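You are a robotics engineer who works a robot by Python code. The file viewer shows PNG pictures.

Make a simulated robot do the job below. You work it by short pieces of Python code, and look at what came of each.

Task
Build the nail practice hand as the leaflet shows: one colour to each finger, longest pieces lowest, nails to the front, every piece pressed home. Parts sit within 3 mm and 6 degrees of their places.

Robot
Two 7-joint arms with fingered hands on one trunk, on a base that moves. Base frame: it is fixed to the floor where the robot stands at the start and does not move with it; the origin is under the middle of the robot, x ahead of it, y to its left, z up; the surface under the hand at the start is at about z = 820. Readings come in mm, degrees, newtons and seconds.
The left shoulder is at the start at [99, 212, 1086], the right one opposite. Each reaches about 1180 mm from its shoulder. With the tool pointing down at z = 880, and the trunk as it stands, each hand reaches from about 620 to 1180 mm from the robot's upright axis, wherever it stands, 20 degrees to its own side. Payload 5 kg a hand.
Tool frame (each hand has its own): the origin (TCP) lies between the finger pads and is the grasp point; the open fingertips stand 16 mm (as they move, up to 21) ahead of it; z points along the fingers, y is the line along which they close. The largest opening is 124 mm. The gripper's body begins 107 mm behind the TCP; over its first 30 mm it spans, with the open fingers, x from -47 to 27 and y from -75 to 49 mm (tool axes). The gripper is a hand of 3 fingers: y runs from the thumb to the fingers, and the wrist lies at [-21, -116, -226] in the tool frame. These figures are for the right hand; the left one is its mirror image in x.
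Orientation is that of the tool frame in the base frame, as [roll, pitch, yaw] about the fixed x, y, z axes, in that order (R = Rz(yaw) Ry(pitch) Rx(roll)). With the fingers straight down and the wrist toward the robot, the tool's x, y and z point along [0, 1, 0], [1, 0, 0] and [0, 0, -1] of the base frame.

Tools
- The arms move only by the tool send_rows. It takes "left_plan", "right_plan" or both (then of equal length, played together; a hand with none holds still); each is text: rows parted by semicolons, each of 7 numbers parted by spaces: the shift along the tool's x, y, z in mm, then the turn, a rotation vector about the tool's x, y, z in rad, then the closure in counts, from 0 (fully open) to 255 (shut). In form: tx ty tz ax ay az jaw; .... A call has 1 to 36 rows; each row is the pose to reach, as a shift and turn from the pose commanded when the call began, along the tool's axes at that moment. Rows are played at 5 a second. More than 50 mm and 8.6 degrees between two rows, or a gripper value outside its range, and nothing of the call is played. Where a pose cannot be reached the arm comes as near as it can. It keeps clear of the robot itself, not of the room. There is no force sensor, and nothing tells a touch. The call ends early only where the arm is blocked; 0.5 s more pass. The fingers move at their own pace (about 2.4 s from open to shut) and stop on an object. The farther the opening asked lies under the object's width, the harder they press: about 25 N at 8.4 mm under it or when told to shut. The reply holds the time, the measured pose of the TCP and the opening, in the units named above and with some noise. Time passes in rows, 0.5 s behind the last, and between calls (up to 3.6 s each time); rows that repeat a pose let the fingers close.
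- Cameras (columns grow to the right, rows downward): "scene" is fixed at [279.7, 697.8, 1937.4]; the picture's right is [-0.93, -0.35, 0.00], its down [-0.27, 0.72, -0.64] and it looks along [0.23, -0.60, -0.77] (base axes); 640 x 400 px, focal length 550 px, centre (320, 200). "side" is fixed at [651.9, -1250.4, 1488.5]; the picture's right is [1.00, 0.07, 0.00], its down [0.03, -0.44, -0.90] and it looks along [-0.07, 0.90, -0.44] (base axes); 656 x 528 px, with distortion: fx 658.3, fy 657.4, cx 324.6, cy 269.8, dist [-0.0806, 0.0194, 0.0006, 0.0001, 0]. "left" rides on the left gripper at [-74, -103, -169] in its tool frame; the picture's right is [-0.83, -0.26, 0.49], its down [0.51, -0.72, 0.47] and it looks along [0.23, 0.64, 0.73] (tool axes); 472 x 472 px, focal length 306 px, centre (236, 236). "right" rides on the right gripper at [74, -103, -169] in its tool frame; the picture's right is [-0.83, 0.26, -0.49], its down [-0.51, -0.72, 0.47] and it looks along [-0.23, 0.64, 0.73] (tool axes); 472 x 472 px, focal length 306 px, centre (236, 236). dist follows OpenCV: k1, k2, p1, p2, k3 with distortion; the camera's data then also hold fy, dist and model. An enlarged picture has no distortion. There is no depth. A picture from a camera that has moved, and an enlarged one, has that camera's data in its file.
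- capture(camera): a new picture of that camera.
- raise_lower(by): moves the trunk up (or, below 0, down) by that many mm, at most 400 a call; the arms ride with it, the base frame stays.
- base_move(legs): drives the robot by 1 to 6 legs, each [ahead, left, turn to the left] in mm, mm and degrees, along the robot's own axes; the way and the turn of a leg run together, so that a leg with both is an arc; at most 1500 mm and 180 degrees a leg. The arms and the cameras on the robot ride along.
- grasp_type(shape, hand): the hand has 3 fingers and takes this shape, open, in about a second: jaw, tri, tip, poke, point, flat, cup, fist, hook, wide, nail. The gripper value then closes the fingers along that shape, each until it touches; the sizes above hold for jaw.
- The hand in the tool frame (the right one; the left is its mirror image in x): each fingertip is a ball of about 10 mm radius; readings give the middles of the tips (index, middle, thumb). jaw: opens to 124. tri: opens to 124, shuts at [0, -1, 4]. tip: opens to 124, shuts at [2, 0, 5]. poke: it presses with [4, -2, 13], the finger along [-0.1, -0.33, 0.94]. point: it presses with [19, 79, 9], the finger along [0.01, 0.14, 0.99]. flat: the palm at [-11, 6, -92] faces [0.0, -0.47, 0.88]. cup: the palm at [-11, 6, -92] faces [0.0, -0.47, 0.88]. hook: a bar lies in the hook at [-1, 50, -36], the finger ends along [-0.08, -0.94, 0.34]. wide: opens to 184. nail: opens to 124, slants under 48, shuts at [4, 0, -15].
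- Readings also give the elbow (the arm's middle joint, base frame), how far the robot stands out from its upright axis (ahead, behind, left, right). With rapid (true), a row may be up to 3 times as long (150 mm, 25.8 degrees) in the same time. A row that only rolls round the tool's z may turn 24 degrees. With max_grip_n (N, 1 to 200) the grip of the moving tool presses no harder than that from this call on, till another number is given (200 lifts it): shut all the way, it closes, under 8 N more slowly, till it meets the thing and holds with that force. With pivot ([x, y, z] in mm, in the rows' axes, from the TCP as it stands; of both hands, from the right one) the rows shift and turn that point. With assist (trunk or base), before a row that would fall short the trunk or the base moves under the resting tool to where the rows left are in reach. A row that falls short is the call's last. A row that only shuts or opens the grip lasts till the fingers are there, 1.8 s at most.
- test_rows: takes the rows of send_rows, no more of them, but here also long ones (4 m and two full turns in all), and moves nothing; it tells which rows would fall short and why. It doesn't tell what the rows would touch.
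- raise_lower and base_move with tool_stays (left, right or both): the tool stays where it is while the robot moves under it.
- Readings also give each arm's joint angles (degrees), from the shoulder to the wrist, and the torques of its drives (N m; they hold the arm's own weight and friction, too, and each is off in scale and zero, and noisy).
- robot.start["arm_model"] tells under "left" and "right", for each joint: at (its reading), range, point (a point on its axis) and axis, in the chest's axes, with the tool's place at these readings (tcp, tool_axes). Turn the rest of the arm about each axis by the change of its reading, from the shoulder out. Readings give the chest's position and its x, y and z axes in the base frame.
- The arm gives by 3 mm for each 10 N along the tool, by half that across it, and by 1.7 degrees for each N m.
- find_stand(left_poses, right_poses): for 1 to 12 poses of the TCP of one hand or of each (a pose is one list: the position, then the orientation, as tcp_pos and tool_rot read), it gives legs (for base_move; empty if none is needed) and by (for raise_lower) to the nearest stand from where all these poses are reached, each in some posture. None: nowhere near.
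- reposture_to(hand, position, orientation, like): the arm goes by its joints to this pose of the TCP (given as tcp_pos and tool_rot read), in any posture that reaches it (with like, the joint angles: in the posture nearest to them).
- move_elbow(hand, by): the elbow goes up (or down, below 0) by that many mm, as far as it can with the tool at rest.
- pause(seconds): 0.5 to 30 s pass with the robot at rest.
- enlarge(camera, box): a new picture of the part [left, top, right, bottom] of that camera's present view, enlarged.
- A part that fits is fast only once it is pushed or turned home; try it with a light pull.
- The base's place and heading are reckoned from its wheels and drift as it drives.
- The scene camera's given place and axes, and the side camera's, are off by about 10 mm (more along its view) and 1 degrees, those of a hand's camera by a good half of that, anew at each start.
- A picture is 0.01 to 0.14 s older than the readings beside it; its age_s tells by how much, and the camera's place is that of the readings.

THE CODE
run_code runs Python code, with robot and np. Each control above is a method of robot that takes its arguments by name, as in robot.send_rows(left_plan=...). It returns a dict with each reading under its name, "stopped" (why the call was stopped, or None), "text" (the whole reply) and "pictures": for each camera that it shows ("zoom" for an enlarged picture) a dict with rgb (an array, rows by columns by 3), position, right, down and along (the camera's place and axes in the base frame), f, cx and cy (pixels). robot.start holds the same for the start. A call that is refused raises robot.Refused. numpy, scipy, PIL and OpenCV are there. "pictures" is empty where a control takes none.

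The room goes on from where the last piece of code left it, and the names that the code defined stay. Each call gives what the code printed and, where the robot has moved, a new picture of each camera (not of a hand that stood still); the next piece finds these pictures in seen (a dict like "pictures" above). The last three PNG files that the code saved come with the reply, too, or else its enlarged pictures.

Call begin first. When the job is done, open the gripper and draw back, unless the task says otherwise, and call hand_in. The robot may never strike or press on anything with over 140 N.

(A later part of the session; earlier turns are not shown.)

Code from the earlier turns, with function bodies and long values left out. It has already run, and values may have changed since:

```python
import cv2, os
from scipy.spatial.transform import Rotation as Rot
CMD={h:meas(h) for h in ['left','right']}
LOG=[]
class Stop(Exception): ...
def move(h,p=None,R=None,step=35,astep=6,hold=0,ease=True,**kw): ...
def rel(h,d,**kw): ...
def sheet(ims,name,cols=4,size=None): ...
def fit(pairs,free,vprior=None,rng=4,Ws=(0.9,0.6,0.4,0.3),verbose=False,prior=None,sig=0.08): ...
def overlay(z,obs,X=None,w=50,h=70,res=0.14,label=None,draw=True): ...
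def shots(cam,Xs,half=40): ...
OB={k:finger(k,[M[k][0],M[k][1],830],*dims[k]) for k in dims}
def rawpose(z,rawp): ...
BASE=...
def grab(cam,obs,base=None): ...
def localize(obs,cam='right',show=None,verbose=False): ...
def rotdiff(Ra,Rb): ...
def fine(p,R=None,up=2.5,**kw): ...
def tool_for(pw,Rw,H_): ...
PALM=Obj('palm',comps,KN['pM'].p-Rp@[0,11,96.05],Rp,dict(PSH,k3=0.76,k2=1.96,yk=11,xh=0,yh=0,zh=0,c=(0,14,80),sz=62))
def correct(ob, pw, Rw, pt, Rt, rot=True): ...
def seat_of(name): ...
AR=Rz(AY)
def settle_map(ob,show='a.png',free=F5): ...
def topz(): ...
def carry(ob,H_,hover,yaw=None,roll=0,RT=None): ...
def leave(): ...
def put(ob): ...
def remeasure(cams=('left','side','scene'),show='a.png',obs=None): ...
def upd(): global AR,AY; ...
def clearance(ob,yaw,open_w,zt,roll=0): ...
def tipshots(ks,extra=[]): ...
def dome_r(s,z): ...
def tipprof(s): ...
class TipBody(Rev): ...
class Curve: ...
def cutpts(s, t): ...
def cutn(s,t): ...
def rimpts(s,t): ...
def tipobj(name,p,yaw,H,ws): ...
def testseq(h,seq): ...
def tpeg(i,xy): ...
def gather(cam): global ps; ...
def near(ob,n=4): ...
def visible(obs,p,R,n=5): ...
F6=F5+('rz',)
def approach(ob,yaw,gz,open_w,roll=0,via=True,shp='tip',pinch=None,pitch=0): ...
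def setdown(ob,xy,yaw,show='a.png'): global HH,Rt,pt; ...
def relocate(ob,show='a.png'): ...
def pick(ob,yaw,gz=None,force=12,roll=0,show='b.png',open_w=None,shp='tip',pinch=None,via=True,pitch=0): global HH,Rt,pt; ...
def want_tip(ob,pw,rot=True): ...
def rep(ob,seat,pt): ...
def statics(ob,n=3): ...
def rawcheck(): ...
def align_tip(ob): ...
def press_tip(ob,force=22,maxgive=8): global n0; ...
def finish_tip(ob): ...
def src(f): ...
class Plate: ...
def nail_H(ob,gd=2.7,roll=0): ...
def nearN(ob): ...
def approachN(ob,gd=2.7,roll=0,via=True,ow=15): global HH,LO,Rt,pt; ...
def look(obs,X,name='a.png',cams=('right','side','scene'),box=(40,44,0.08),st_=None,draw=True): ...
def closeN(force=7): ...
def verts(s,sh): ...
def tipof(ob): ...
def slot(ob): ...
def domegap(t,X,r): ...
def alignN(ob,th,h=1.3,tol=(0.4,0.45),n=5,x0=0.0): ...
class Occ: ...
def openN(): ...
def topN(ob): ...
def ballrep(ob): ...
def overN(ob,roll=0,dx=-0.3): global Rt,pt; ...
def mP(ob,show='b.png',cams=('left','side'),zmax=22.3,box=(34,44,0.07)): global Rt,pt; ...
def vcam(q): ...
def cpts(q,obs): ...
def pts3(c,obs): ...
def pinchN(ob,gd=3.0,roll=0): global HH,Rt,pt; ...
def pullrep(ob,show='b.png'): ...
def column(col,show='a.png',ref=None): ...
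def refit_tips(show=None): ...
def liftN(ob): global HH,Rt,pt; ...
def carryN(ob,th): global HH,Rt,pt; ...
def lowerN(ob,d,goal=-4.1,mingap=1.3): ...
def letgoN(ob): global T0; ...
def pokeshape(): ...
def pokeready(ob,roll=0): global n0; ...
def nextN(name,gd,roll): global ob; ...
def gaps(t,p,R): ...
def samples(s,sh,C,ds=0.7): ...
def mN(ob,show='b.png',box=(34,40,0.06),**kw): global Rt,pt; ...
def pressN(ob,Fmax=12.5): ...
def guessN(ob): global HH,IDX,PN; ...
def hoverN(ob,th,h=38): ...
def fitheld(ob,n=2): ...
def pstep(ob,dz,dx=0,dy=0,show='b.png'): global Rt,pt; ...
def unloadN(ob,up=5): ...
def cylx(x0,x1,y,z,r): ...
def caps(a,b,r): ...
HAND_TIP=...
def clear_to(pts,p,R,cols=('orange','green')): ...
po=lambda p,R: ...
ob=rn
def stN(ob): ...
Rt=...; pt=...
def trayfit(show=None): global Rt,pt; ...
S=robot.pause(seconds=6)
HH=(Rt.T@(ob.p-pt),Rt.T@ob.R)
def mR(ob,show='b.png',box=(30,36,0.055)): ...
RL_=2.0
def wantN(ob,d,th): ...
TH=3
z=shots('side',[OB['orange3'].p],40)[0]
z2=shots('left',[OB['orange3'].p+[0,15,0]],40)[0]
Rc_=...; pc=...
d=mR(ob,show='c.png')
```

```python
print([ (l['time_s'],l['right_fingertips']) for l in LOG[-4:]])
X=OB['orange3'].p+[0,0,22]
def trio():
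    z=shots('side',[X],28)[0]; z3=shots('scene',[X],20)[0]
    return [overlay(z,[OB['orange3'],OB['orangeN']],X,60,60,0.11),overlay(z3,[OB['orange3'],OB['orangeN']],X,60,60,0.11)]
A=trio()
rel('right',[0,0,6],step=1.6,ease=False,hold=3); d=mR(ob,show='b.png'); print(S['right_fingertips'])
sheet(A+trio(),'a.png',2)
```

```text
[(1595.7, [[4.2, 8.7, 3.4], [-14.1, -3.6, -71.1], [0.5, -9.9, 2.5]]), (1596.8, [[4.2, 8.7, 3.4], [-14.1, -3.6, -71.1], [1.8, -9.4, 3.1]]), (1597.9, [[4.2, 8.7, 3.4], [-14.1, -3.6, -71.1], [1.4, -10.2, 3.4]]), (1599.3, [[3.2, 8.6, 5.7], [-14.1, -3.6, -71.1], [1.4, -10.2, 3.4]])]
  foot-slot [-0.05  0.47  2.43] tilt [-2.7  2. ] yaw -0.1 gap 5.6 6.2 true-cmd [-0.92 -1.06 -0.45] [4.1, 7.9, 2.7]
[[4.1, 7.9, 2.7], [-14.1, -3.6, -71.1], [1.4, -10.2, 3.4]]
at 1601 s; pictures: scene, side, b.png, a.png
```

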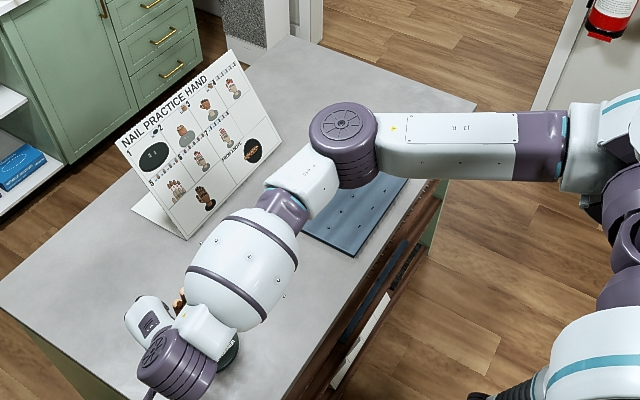

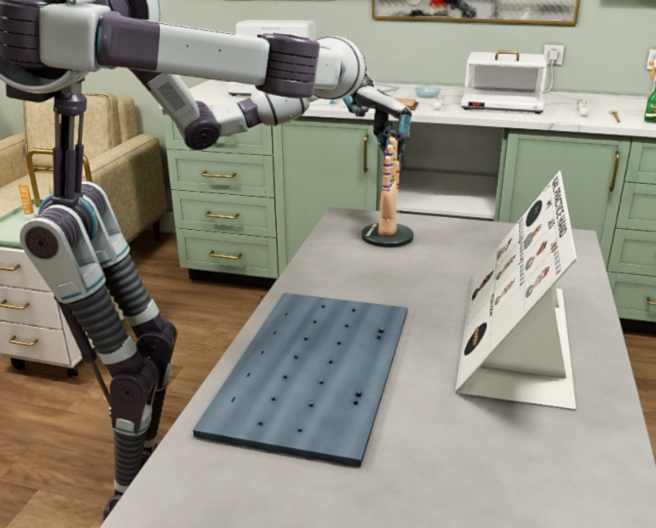

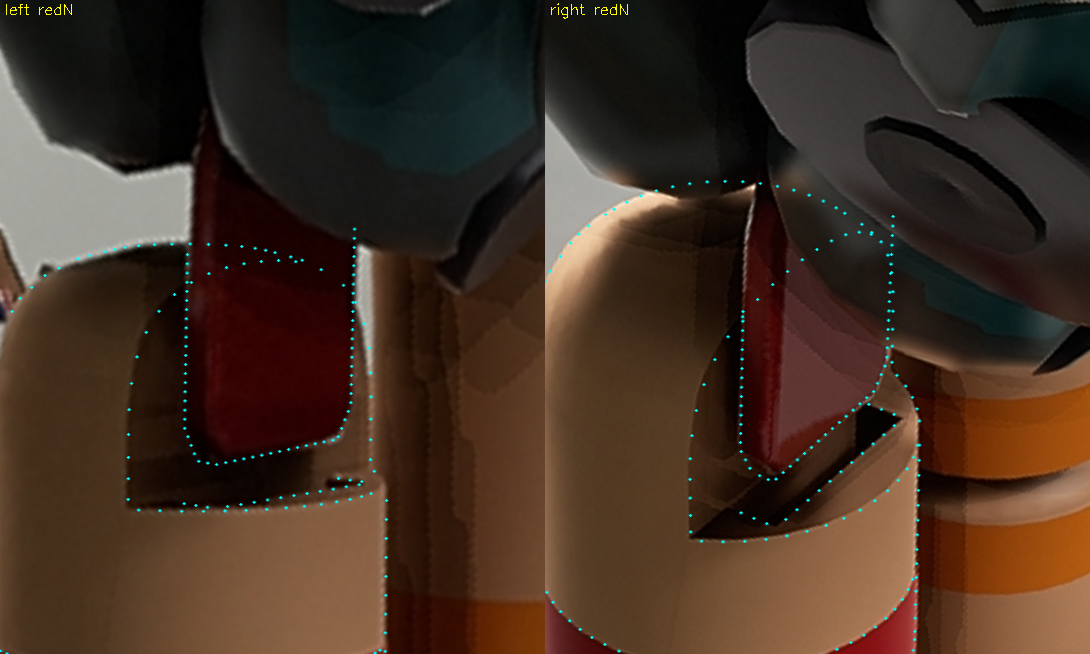

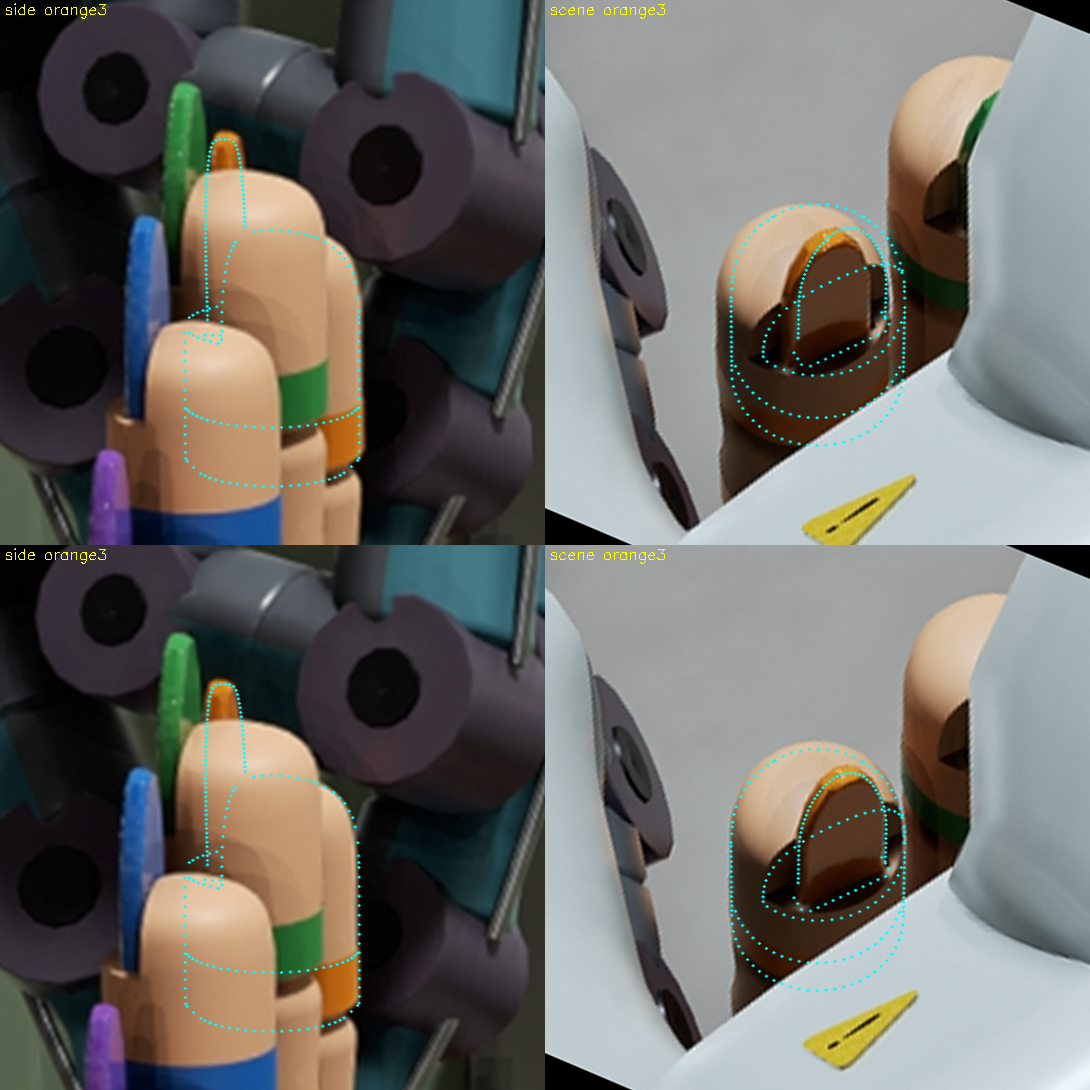

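```python
RL_=0.0
pc,Rc_=correct(ob,*wantN(ob,[-0.9,0,3.0],TH),pt,Rt); move('right',pc,Rc_,step=2,astep=0.8,hold=3)
def mD(ob,show='b.png',box=(22,26,0.04)):
    global pt,Rt,HH
    ST=stN(ob); s,Rs=slot(ob); t=tipof(ob); pt,Rt=localize(ST); ob.p=pt+Rt@HH[0]; ob.R=Rt@HH[1]; d0=Rs.T@(ob.p-s); ob.sh['zmin']=-9 if d0[2]>0.7 else 0.8-d0[2]
    ps=[]
    for cam in('left','right'): ps+=grab(cam,[ob,t,OB['red1'],PALM,BASE])
    res=fit(ps,{ob.name:list(F6)},{z['view']:(2.0,0.15) for z,_ in ps},rng=1.0,prior={ob.name:dict(x=0.5,y=0.5,z=0.5 if d0[2]>0.7 else 0.05,rx=1,ry=1,rz=0.7)})
    d=Rs.T@(ob.p-s); HH=(Rt.T@(ob.p-pt),Rt.T@ob.R)
    print('  foot-slot',d,'(predicted',d0,') tilt',np.degrees((Rs.T@ob.R@[0,0,1])[:2]),'yaw %.1f'%rotdiff(ob.R,Rs)[2],'sd',np.array([res['sd'][ob.name,k] for k in F6]),'true-cmd',pt-CMD['right'][0],[(z['cam'][:2],res['info'][i]['n'],res['info'][i]['nall']) for i,(z,o_) in enumerate(ps) if o_ is ob])
    if show: sheet([overlay(z,[ob,t],s+[0,0,4],*box) for z,o_ in ps if o_ is ob]+[overlay(z,[],s+[0,0,4],*box) for z,o_ in ps if o_ is ob][1:],show)
    return d
d=mD(ob,show=None); d=mD(ob)
```

```text
foot-slot [-1.07 -1.22  3.06] (predicted [-0.65 -0.68  2.69] ) tilt [-3.25  0.  ] yaw -0.2 sd [0.11 0.21 0.12 0.84 0.76 0.65] true-cmd [-0.81 -1.62 -0.77] [('le', 31, 48), ('ri', 15, 19)]
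  foot-slot [-2.16 -0.66  1.9 ] (predicted [-1.08 -1.22  3.06] ) tilt [-2.97  0.36] yaw -0.2 sd [0.18 0.33 0.32 0.94 0.89 0.66] true-cmd [-0.81 -1.62 -0.76] [('le', 12, 29), ('ri', 21, 22)]
at 1603 s; pictures: scene, side, b.png
```

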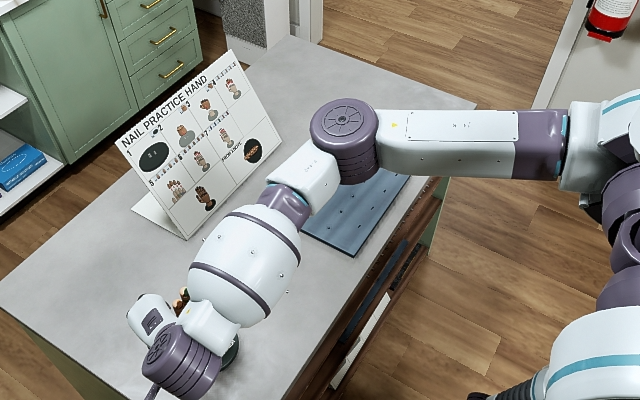

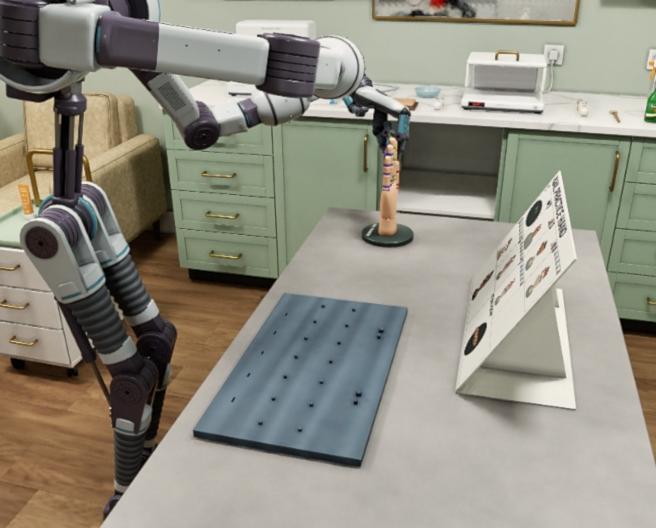

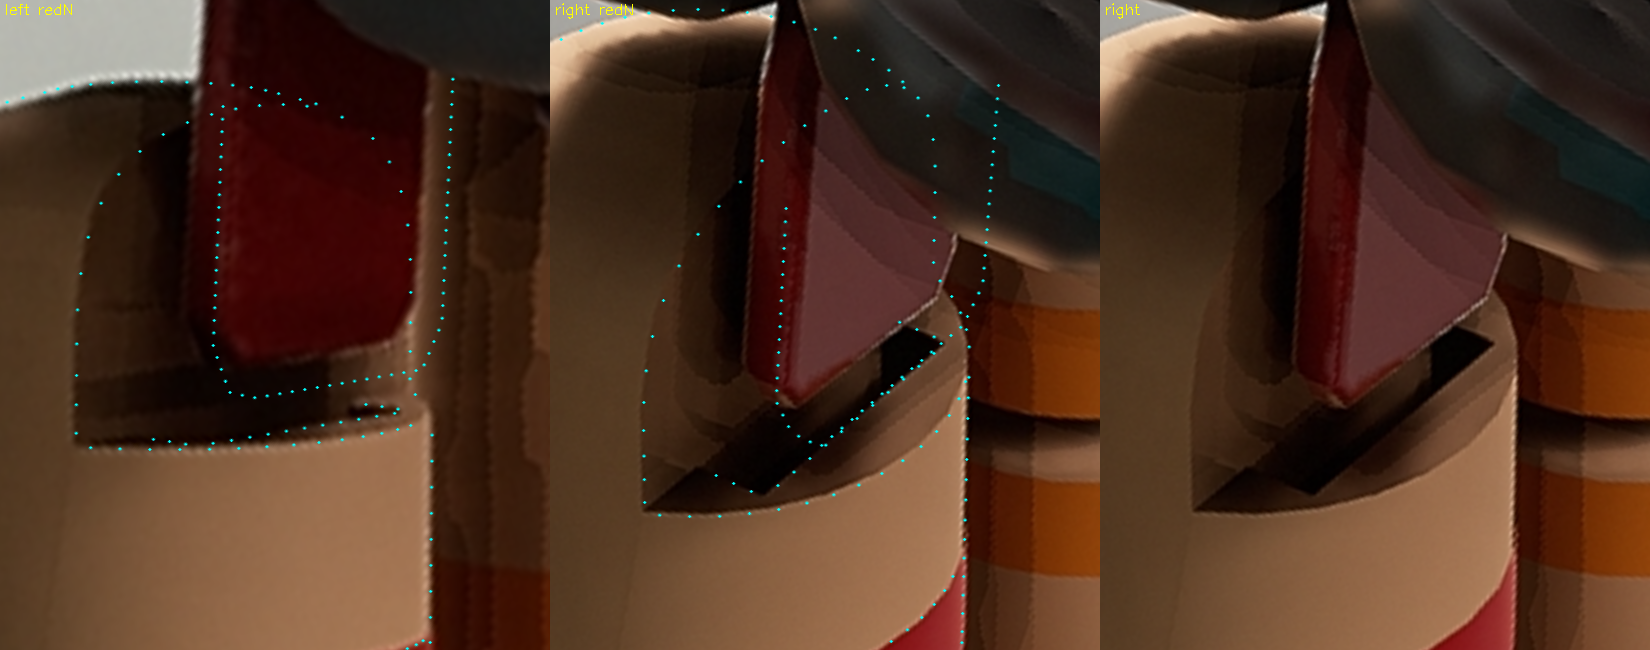

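```python
def hueimg(z):
    a=cv2.GaussianBlur(z['rgb'].astype(np.float32),(0,0),1.0); f=(a[...,1]-a[...,2])/(a[...,0]+6); g=(np.clip(f/0.24,0,1)*255).astype(np.uint8)
    q={k:z[k] for k in('position','right','down','along','f','cx','cy','cam','view')}; q['rgb']=np.dstack([g]*3); return q
def mD(ob,show='b.png',box=(22,26,0.04),upd_=True):
    global pt,Rt,HH
    ST=stN(ob); s,Rs=slot(ob); t=tipof(ob); pt,Rt=localize(ST); ob.p=pt+Rt@HH[0]; ob.R=Rt@HH[1]; d0=Rs.T@(ob.p-s); ob.sh['zmin']=-9 if d0[2]>0.7 else 0.8-d0[2]; ob.sh['zmax']=9
    ps=[]; zs=[]
    for cam in('left','right'):
        q=grab(cam,[ob,t,OB['red1'],PALM,BASE]); st_=[(z,o_) for z,o_ in q if o_ is not ob]
        fit(st_,{},{q[0][0]['view']:(2.0,0.15)},rng=3); z=q[0][0]; rawpose(z,st_[0][0]); zs.append(z); ps.append((hueimg(z),ob))
    res=fit(ps,{ob.name:list(F6)},{},rng=0.7,prior={ob.name:dict(x=0.5,y=0.5,z=0.5 if d0[2]>0.7 else 0.05,rx=1,ry=1,rz=0.7)})
    d=Rs.T@(ob.p-s)
    if upd_: HH=(Rt.T@(ob.p-pt),Rt.T@ob.R)
    print('  foot-slot',d,'(predicted',d0,') tilt',np.degrees((Rs.T@ob.R@[0,0,1])[:2]),'yaw %.1f'%rotdiff(ob.R,Rs)[2],'sd',np.array([res['sd'][ob.name,k] for k in F6]),'true-cmd',pt-CMD['right'][0],[(z['cam'][:2],res['info'][i]['n'],res['info'][i]['nall']) for i,(z,o_) in enumerate(ps)])
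    if show: sheet([overlay(z,[ob,t],s+[0,0,4],*box) for z in zs]+[overlay(ps[0][0],[ob],s+[0,0,4],*box)],show)
    return d
ob.p,ob.R=wantN(ob,[-0.65,-0.68,3.0],3); HH=(Rt.T@(ob.p-pt),Rt.T@ob.R)
d=mD(ob,show=None); d=mD(ob)
```

```text
foot-slot [-0.75 -0.61  2.81] (predicted [-0.65 -0.68  2.99] ) tilt [-3.15  0.1 ] yaw 0.5 sd [0.09 0.19 0.09 0.81 0.72 0.47] true-cmd [-0.81 -1.62 -0.77] [('le', 39, 48), ('ri', 37, 42)]
  foot-slot [-0.67 -0.7   2.67] (predicted [-0.75 -0.62  2.81] ) tilt [-3.32 -0.08] yaw 0.9 sd [0.1  0.21 0.11 0.85 0.72 0.46] true-cmd [-0.81 -1.62 -0.77] [('le', 36, 46), ('ri', 32, 40)]
at 1603 s; pictures: b.png
```

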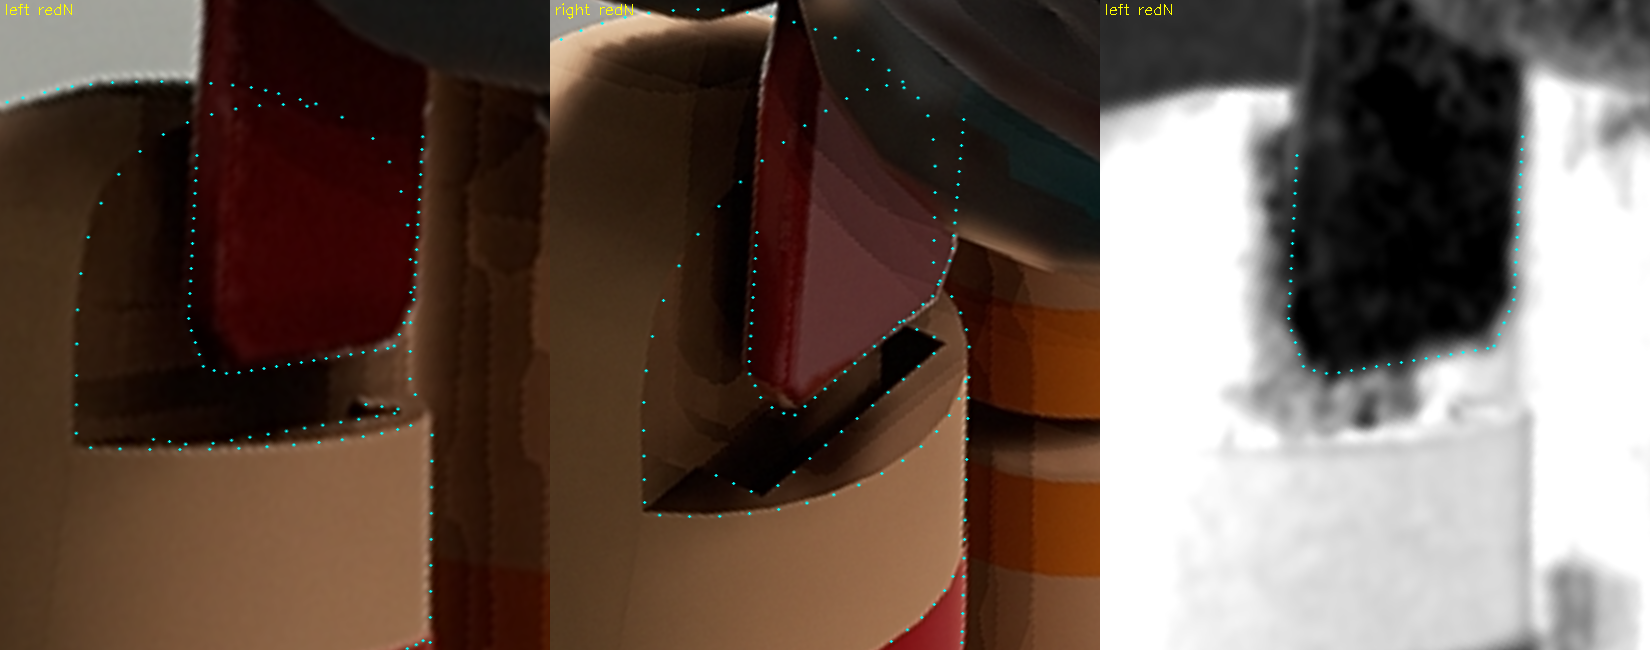

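```python
ob.p=ob.p+[0,0,0.25]; HH=(Rt.T@(ob.p-pt),Rt.T@ob.R); HK=HH
for i in range(6):
    pc,Rc_=correct(ob,*wantN(ob,[-0.25,-0.1,1.3],TH),pt,Rt,rot=False)
    if np.linalg.norm(pc-CMD['right'][0])>1.6: move('right',pc,Rc_,step=2,hold=3)
    else: fine(CMD['right'][0]+0.6*(pc-CMD['right'][0]),Rc_,up=1.6)
    d=mD(ob,show='b.png',upd_=False); d_=mN(ob,show=None)
    if abs(d[0]+0.2)<0.35 and abs(d[1]+0.1)<0.35: break
else: raise Stop('not aligned')
```

```text
foot-slot [-0.    0.14  1.09] (predicted [ 0.02 -0.03  1.18] ) tilt [-3.14  0.22] yaw 1.0 sd [0.1  0.2  0.12 0.83 0.74 0.45] true-cmd [-0.52 -1.62 -0.89] [('le', 40, 42), ('ri', 32, 41)]
  foot-slot [ 0.01 -0.03  1.18] tilt [-3.31 -0.08] yaw 0.9 gap 4.1 4.8 true-cmd [-0.53 -1.62 -0.89] [4.1, 7.9, 2.7]
at 1603 s; pictures: scene, side, b.png
```

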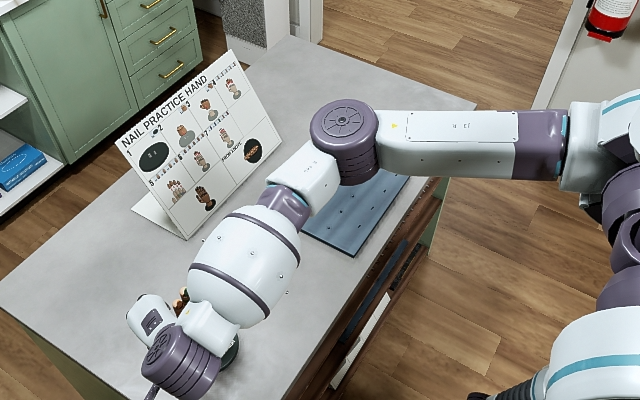

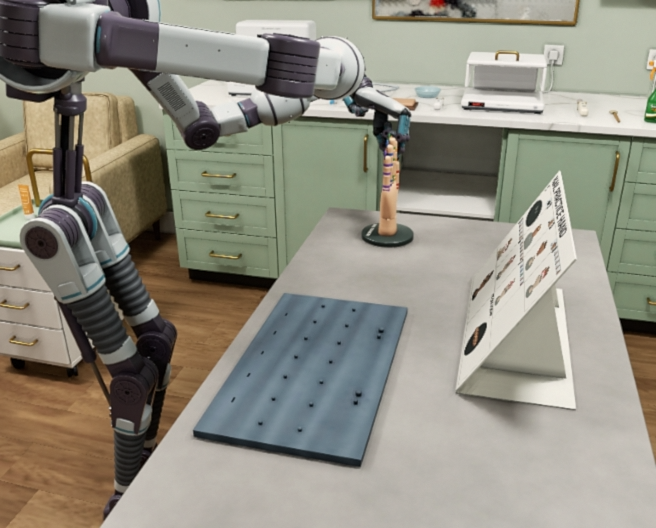

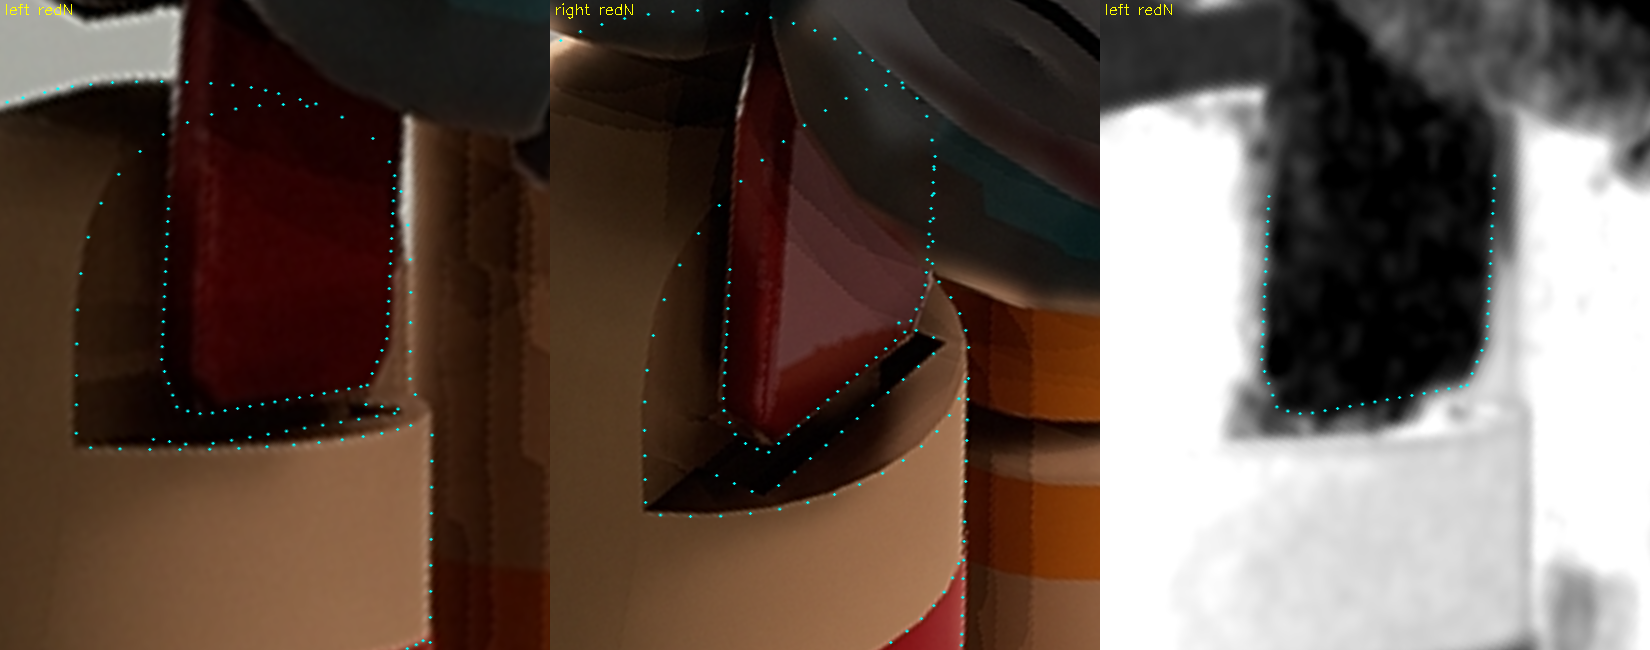

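```python
n0=-0.7
for i,dz in enumerate((1.3,1.2,1.2,1.15)):
    rel('right',AR@[-0.15 if i==0 else 0,-0.2 if i==0 else 0,-dz],step=1.6,ease=False,hold=3); d=mN(ob,show=None); give=(pt-CMD['right'][0])[2]-n0
    if give>0.8 or d[2]<-3.0: break
d=mD(ob,show='b.png',upd_=False); d=mN(ob,show=None)
```

```text
foot-slot [-0.79 -0.65  0.28] tilt [-3.34 -0.08] yaw 0.8 gap 3.2 3.9 true-cmd [-1.27 -1.86 -0.5 ] [4.1, 7.9, 2.7]
  foot-slot [-0.79 -0.68  0.08] tilt [-3.4  -0.14] yaw 0.8 gap 3.0 3.7 true-cmd [-1.32 -1.9   0.5 ] [4.1, 7.9, 2.7]
  foot-slot [-0.93 -0.48  0.07] (predicted [-0.79 -0.69  0.07] ) tilt [-3.42 -0.04] yaw 1.0 sd [0.17 0.33 0.05 0.96 0.78 0.46] true-cmd [-1.32 -1.91  0.49] [('le', 21, 24), ('ri', 20, 22)]
  foot-slot [-0.79 -0.69  0.07] tilt [-3.4  -0.14] yaw 0.8 gap 3.0 3.7 true-cmd [-1.32 -1.91  0.49] [4.1, 7.9, 2.7]
at 1605 s; pictures: scene, side, b.png
```

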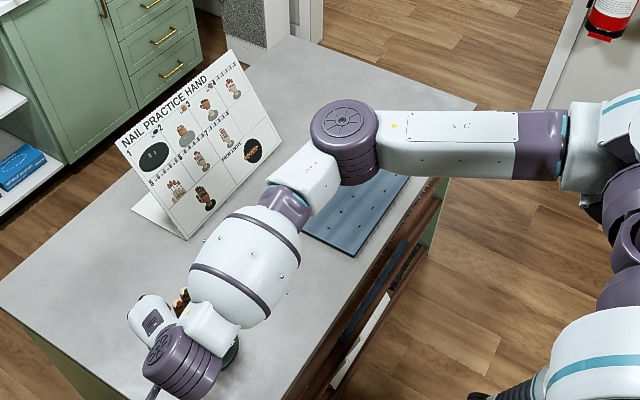

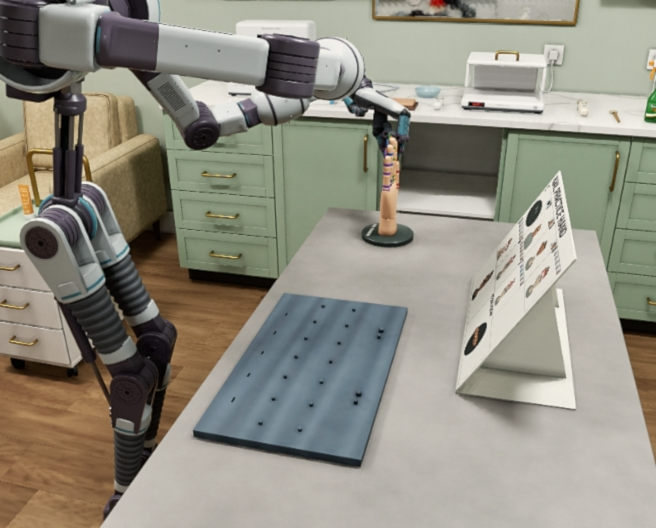

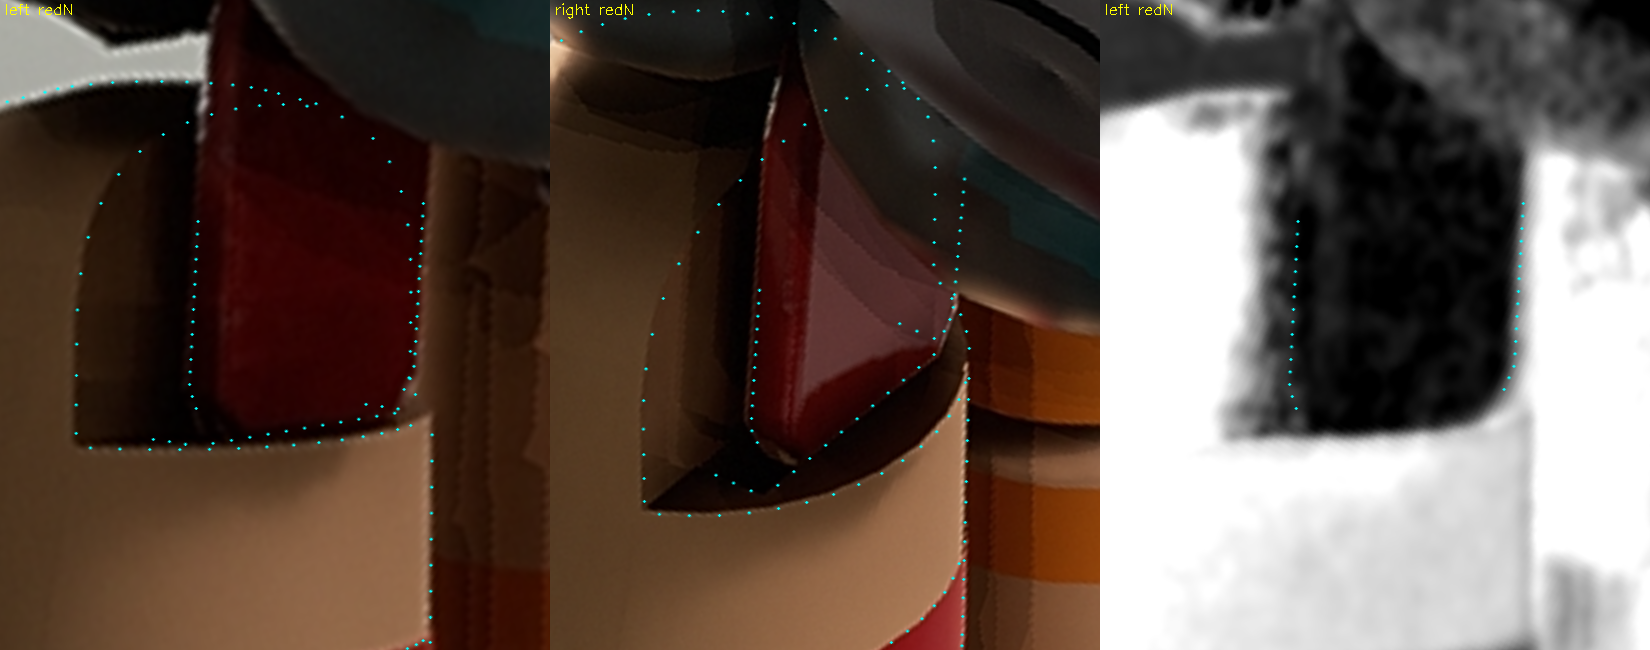

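```python
rel('right',AR@[0.55,0.45,2.2],hold=3); d=mN(ob,show=None)
def centreR(x0=0.0,y0=-0.05,tol=0.27,n=10):
    global d
    for i in range(n):
        if abs(d[0]-x0)<tol and abs(d[1]-y0)<tol: return
        pc,Rc_=correct(ob,*wantN(ob,[x0,y0,1.2],TH),pt,Rt,rot=False)
        fine(CMD['right'][0]+0.55*(pc-CMD['right'][0]),Rc_,up=1.5); d=mN(ob,show=None)
    raise Stop('not aligned')
centreR(); d=mD(ob,show='a.png',upd_=False); d=mN(ob,show=None); n0=(pt-CMD['right'][0])[2]
rel('right',[0,0,-(d[2]+1.1)],step=1.6,ease=False,hold=3); d=mN(ob,show=None)
d=mD(ob,show='b.png',upd_=False); d=mN(ob,show=None)
```

```text
foot-slot [0.02 0.39 1.17] tilt [-3.34 -0.08] yaw 0.8 gap 4.2 4.8 true-cmd [-0.88 -1.36 -0.6 ] [4.1, 7.9, 2.7]
  foot-slot [0.15 0.37 1.06] tilt [-3.34 -0.07] yaw 0.8 gap 4.1 4.7 true-cmd [-0.69 -1.18 -0.72] [4.1, 7.9, 2.7]
  foot-slot [-0.55 -0.41  0.82] tilt [-3.32 -0.07] yaw 0.9 gap 3.7 4.4 true-cmd [-1.41 -1.56 -1.05] [4.1, 7.9, 2.7]
  foot-slot [0.27 0.1  0.6 ] tilt [-3.32 -0.07] yaw 0.8 gap 3.6 4.3 true-cmd [-0.83 -1.38 -1.48] [4.1, 7.9, 2.7]
  foot-slot [-0.12  0.09  0.6 ] (predicted [0.27 0.1  0.6 ] ) tilt [-3.58 -0.12] yaw 1.2 sd [0.17 0.32 0.05 0.97 0.84 0.51] true-cmd [-0.83 -1.38 -1.48] [('le', 26, 29), ('ri', 22, 24)]
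  foot-slot [0.27 0.1  0.59] tilt [-3.32 -0.07] yaw 0.8 gap 3.6 4.3 true-cmd [-0.82 -1.38 -1.48] [4.1, 7.9, 2.7]
  foot-slot [0.17 0.16 0.04] tilt [-3.39 -0.14] yaw 0.9 gap 3.0 3.7 true-cmd [-0.95 -1.32 -0.34] [4.1, 7.9, 2.7]
  foot-slot [0.08 0.34 0.04] (predicted [0.17 0.16 0.04] ) tilt [-3.23  0.04] yaw 1.1 sd [0.15 0.29 0.05 0.95 0.8  0.45] true-cmd [-0.95 -1.32 -0.34] [('le', 31, 32), ('ri', 19, 22)]
  foot-slot [0.17 0.16 0.05] tilt [-3.39 -0.14] yaw 0.9 gap 3.0 3.7 true-cmd [-0.95 -1.31 -0.34] [4.1, 7.9, 2.7]
at 1611 s; pictures: scene, side, a.png, b.png
```

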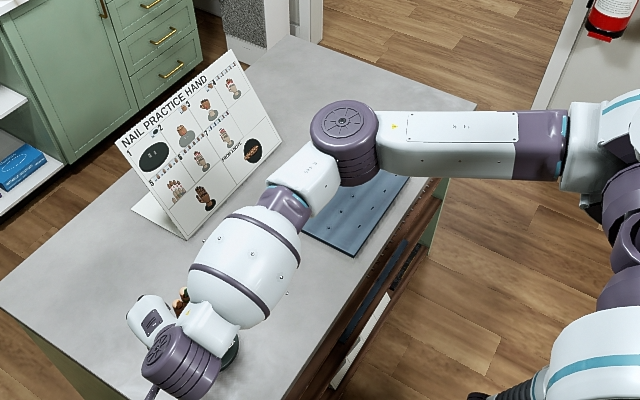

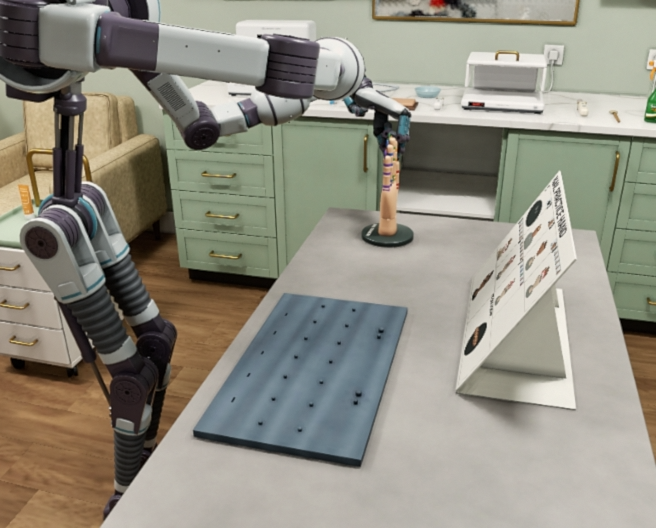

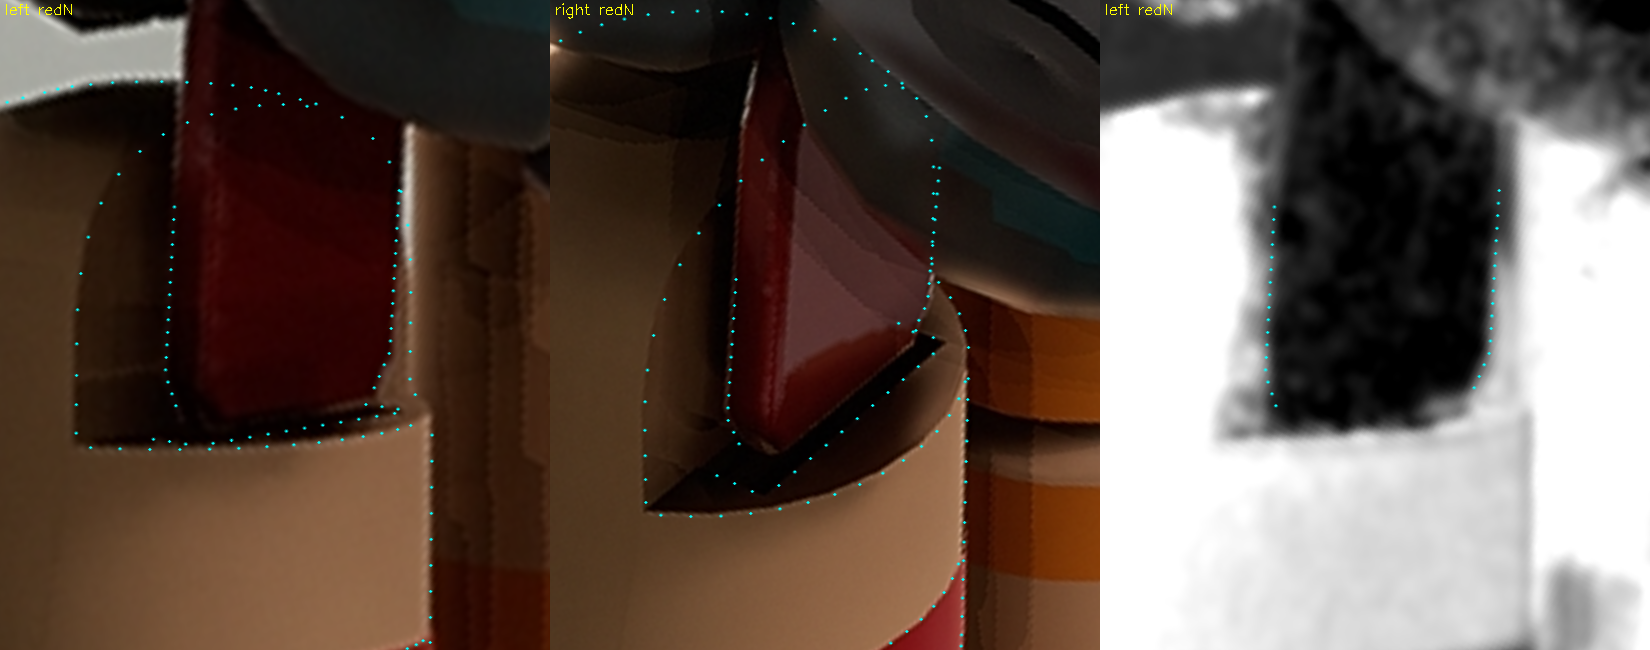

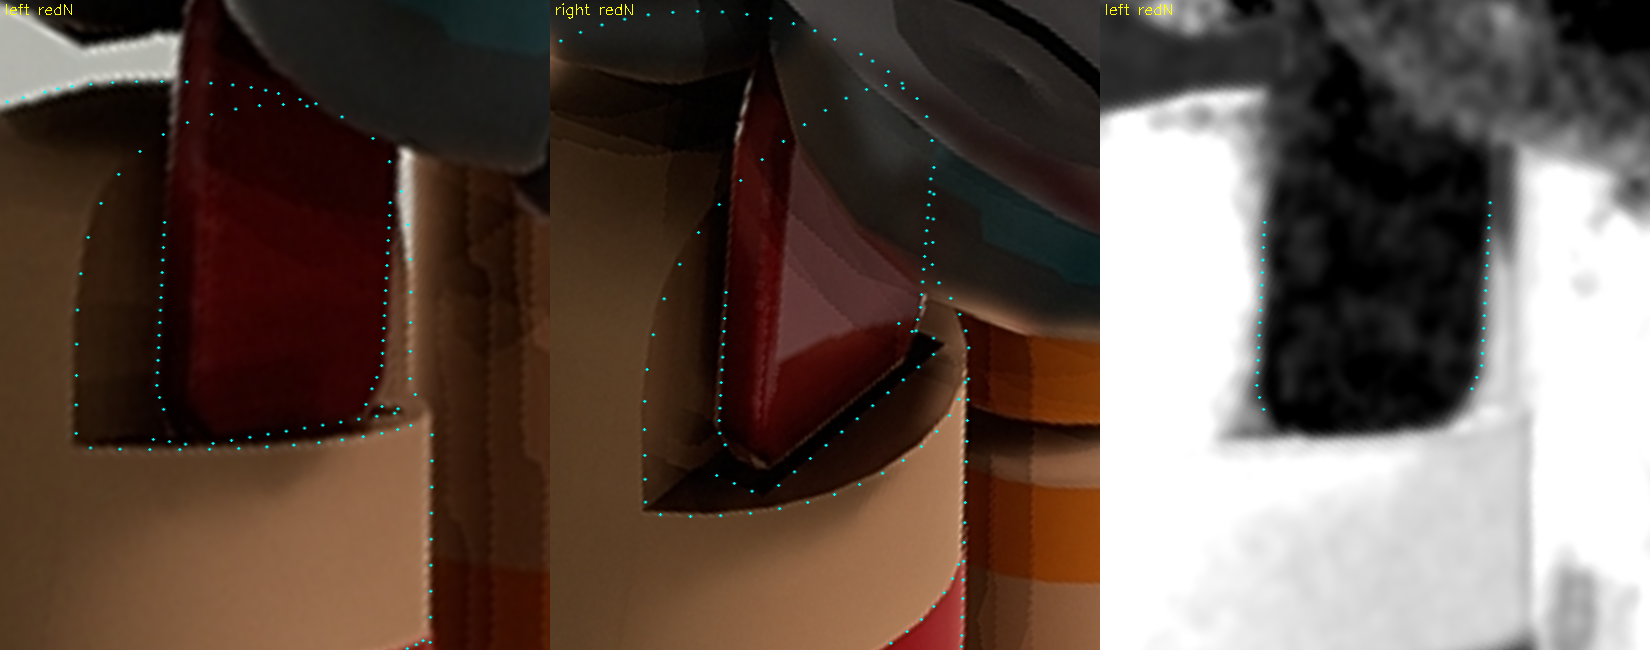

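```python
rel('right',[0,0,1.12],hold=3); d=mN(ob,show=None); d=mD(ob,show='a.png',upd_=False); d2=mN(ob,show=None)
z=shots('left',[tipof(ob).p+[0,0,30]],40)[0]; im=overlay(z,[],tipof(ob).p+[0,0,30],40,30,0.04); sheet([np.clip(255*(im/255.)**0.6,0,255).astype(np.uint8)],'c.png')
```

```text
foot-slot [0.09 0.25 0.18] tilt [-3.33 -0.09] yaw 0.9 gap 3.2 3.8 true-cmd [-0.97 -1.2  -1.32] [4.1, 7.9, 2.7]
  foot-slot [-0.03  0.52  0.2 ] (predicted [0.08 0.26 0.2 ] ) tilt [-3.31  0.03] yaw 1.0 sd [0.16 0.32 0.05 0.95 0.79 0.46] true-cmd [-0.98 -1.19 -1.3 ] [('le', 31, 32), ('ri', 15, 22)]
  foot-slot [0.1  0.25 0.18] tilt [-3.33 -0.09] yaw 0.9 gap 3.2 3.8 true-cmd [-0.97 -1.21 -1.32] [4.1, 7.9, 2.7]
at 1611 s; pictures: scene, side, a.png, c.png
```

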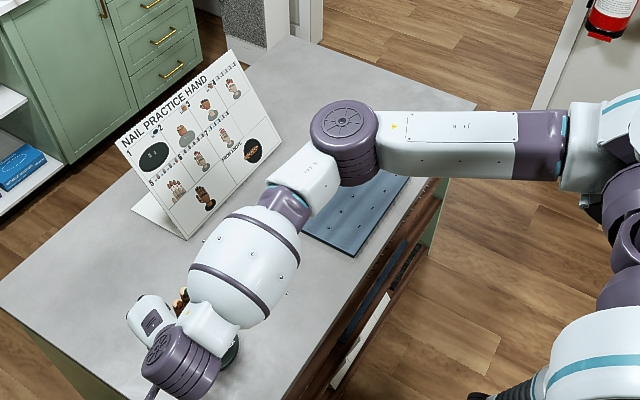

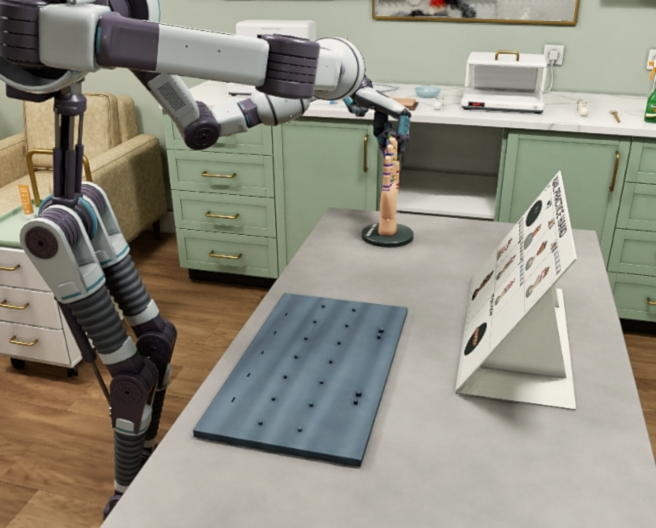

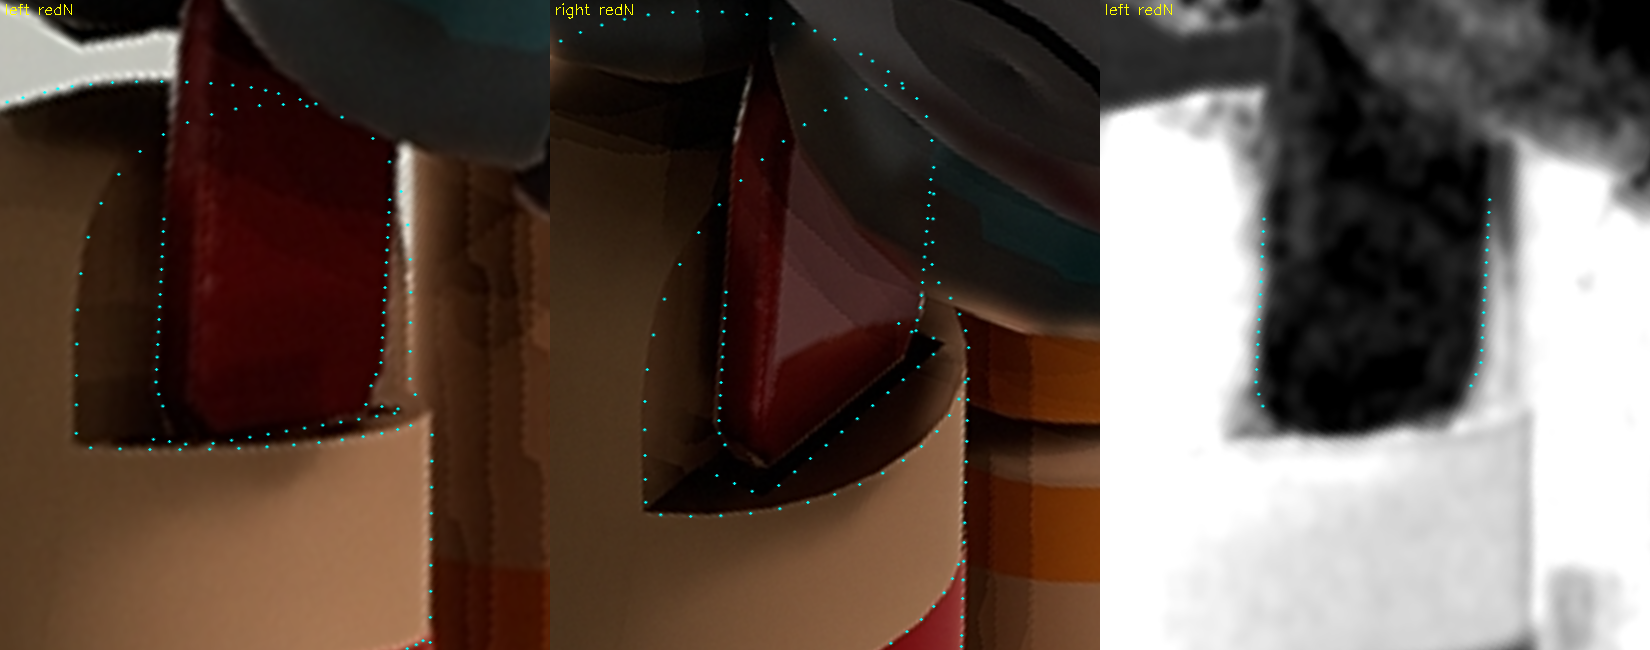

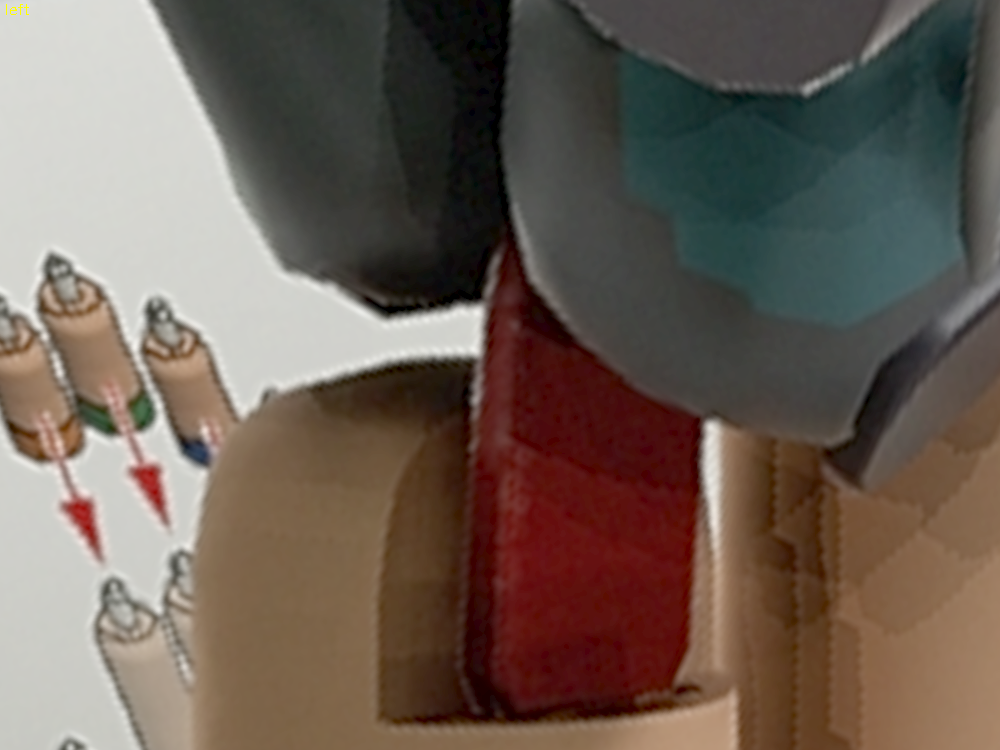

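```python
rel('right',[0,0,1.3],hold=3); d=mN(ob,show=None)
centreR(x0=0.08,y0=-0.3,tol=0.2,n=25); d=mD(ob,show='a.png',upd_=False); d=mN(ob,show=None); n0=(pt-CMD['right'][0])[2]
rel('right',[0,0,-(d[2]+1.1)],step=1.6,ease=False,hold=3); d=mN(ob,show=None)
d=mD(ob,show='b.png',upd_=False); d=mN(ob,show=None)
```

```text
foot-slot [0.08 0.33 1.25] tilt [-3.3  -0.09] yaw 0.9 gap 4.2 4.9 true-cmd [-0.95 -1.13 -1.54] [4.1, 7.9, 2.7]
  foot-slot [ 0.51 -0.67  1.52] tilt [-3.31 -0.08] yaw 0.9 gap 4.5 5.3 true-cmd [-0.69 -1.86 -1.25] [4.1, 7.9, 2.7]
  foot-slot [-0.07  0.33  1.63] tilt [-3.36 -0.08] yaw 0.8 gap 4.6 5.2 true-cmd [-0.87 -1.   -0.96] [4.1, 7.9, 2.7]
  foot-slot [ 0.41 -0.56  1.5 ] tilt [-3.32 -0.08] yaw 0.9 gap 4.5 5.3 true-cmd [-0.6  -1.64 -0.85] [4.1, 7.9, 2.7]
  foot-slot [ 0.37 -0.69  1.22] tilt [-3.32 -0.08] yaw 0.9 gap 4.2 5.0 true-cmd [-0.52 -1.94 -0.97] [4.5, 8.6, 4.7]
  foot-slot [-0.19  0.14  1.33] tilt [-3.32 -0.09] yaw 0.9 gap 4.3 4.9 true-cmd [-0.76 -1.25 -0.85] [4.5, 8.7, 4.4]
  foot-slot [ 0.03 -0.19  1.11] tilt [-3.32 -0.09] yaw 0.9 gap 4.1 4.8 true-cmd [-0.72 -1.35 -0.99] [4.5, 8.7, 4.4]
  foot-slot [-0.03 -0.19  0.94] (predicted [ 0.02 -0.17  1.13] ) tilt [-3.3  -0.14] yaw 1.1 sd [0.1  0.2  0.13 0.89 0.72 0.44] true-cmd [-0.72 -1.32 -0.97] [('le', 34, 36), ('ri', 34, 40)]
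  foot-slot [ 0.02 -0.17  1.14] tilt [-3.32 -0.09] yaw 0.9 gap 4.1 4.8 true-cmd [-0.72 -1.32 -0.97] [4.5, 8.7, 4.4]
  foot-slot [ 0.09 -0.15  0.1 ] tilt [-3.44 -0.19] yaw 0.9 gap 3.1 3.8 true-cmd [-0.71 -1.35  0.22] [3.1, 9.2, 5.3]
  foot-slot [-0.04 -0.13  0.08] (predicted [ 0.09 -0.16  0.08] ) tilt [-3.61 -0.32] yaw 1.2 sd [0.17 0.33 0.05 0.95 0.77 0.44] true-cmd [-0.71 -1.36  0.21] [('le', 28, 29), ('ri', 17, 22)]
  foot-slot [ 0.08 -0.14  0.11] tilt [-3.44 -0.19] yaw 0.9 gap 3.1 3.8 true-cmd [-0.71 -1.34  0.23] [3.1, 9.2, 5.3]
at 1620 s; pictures: scene, side, a.png, b.png
```

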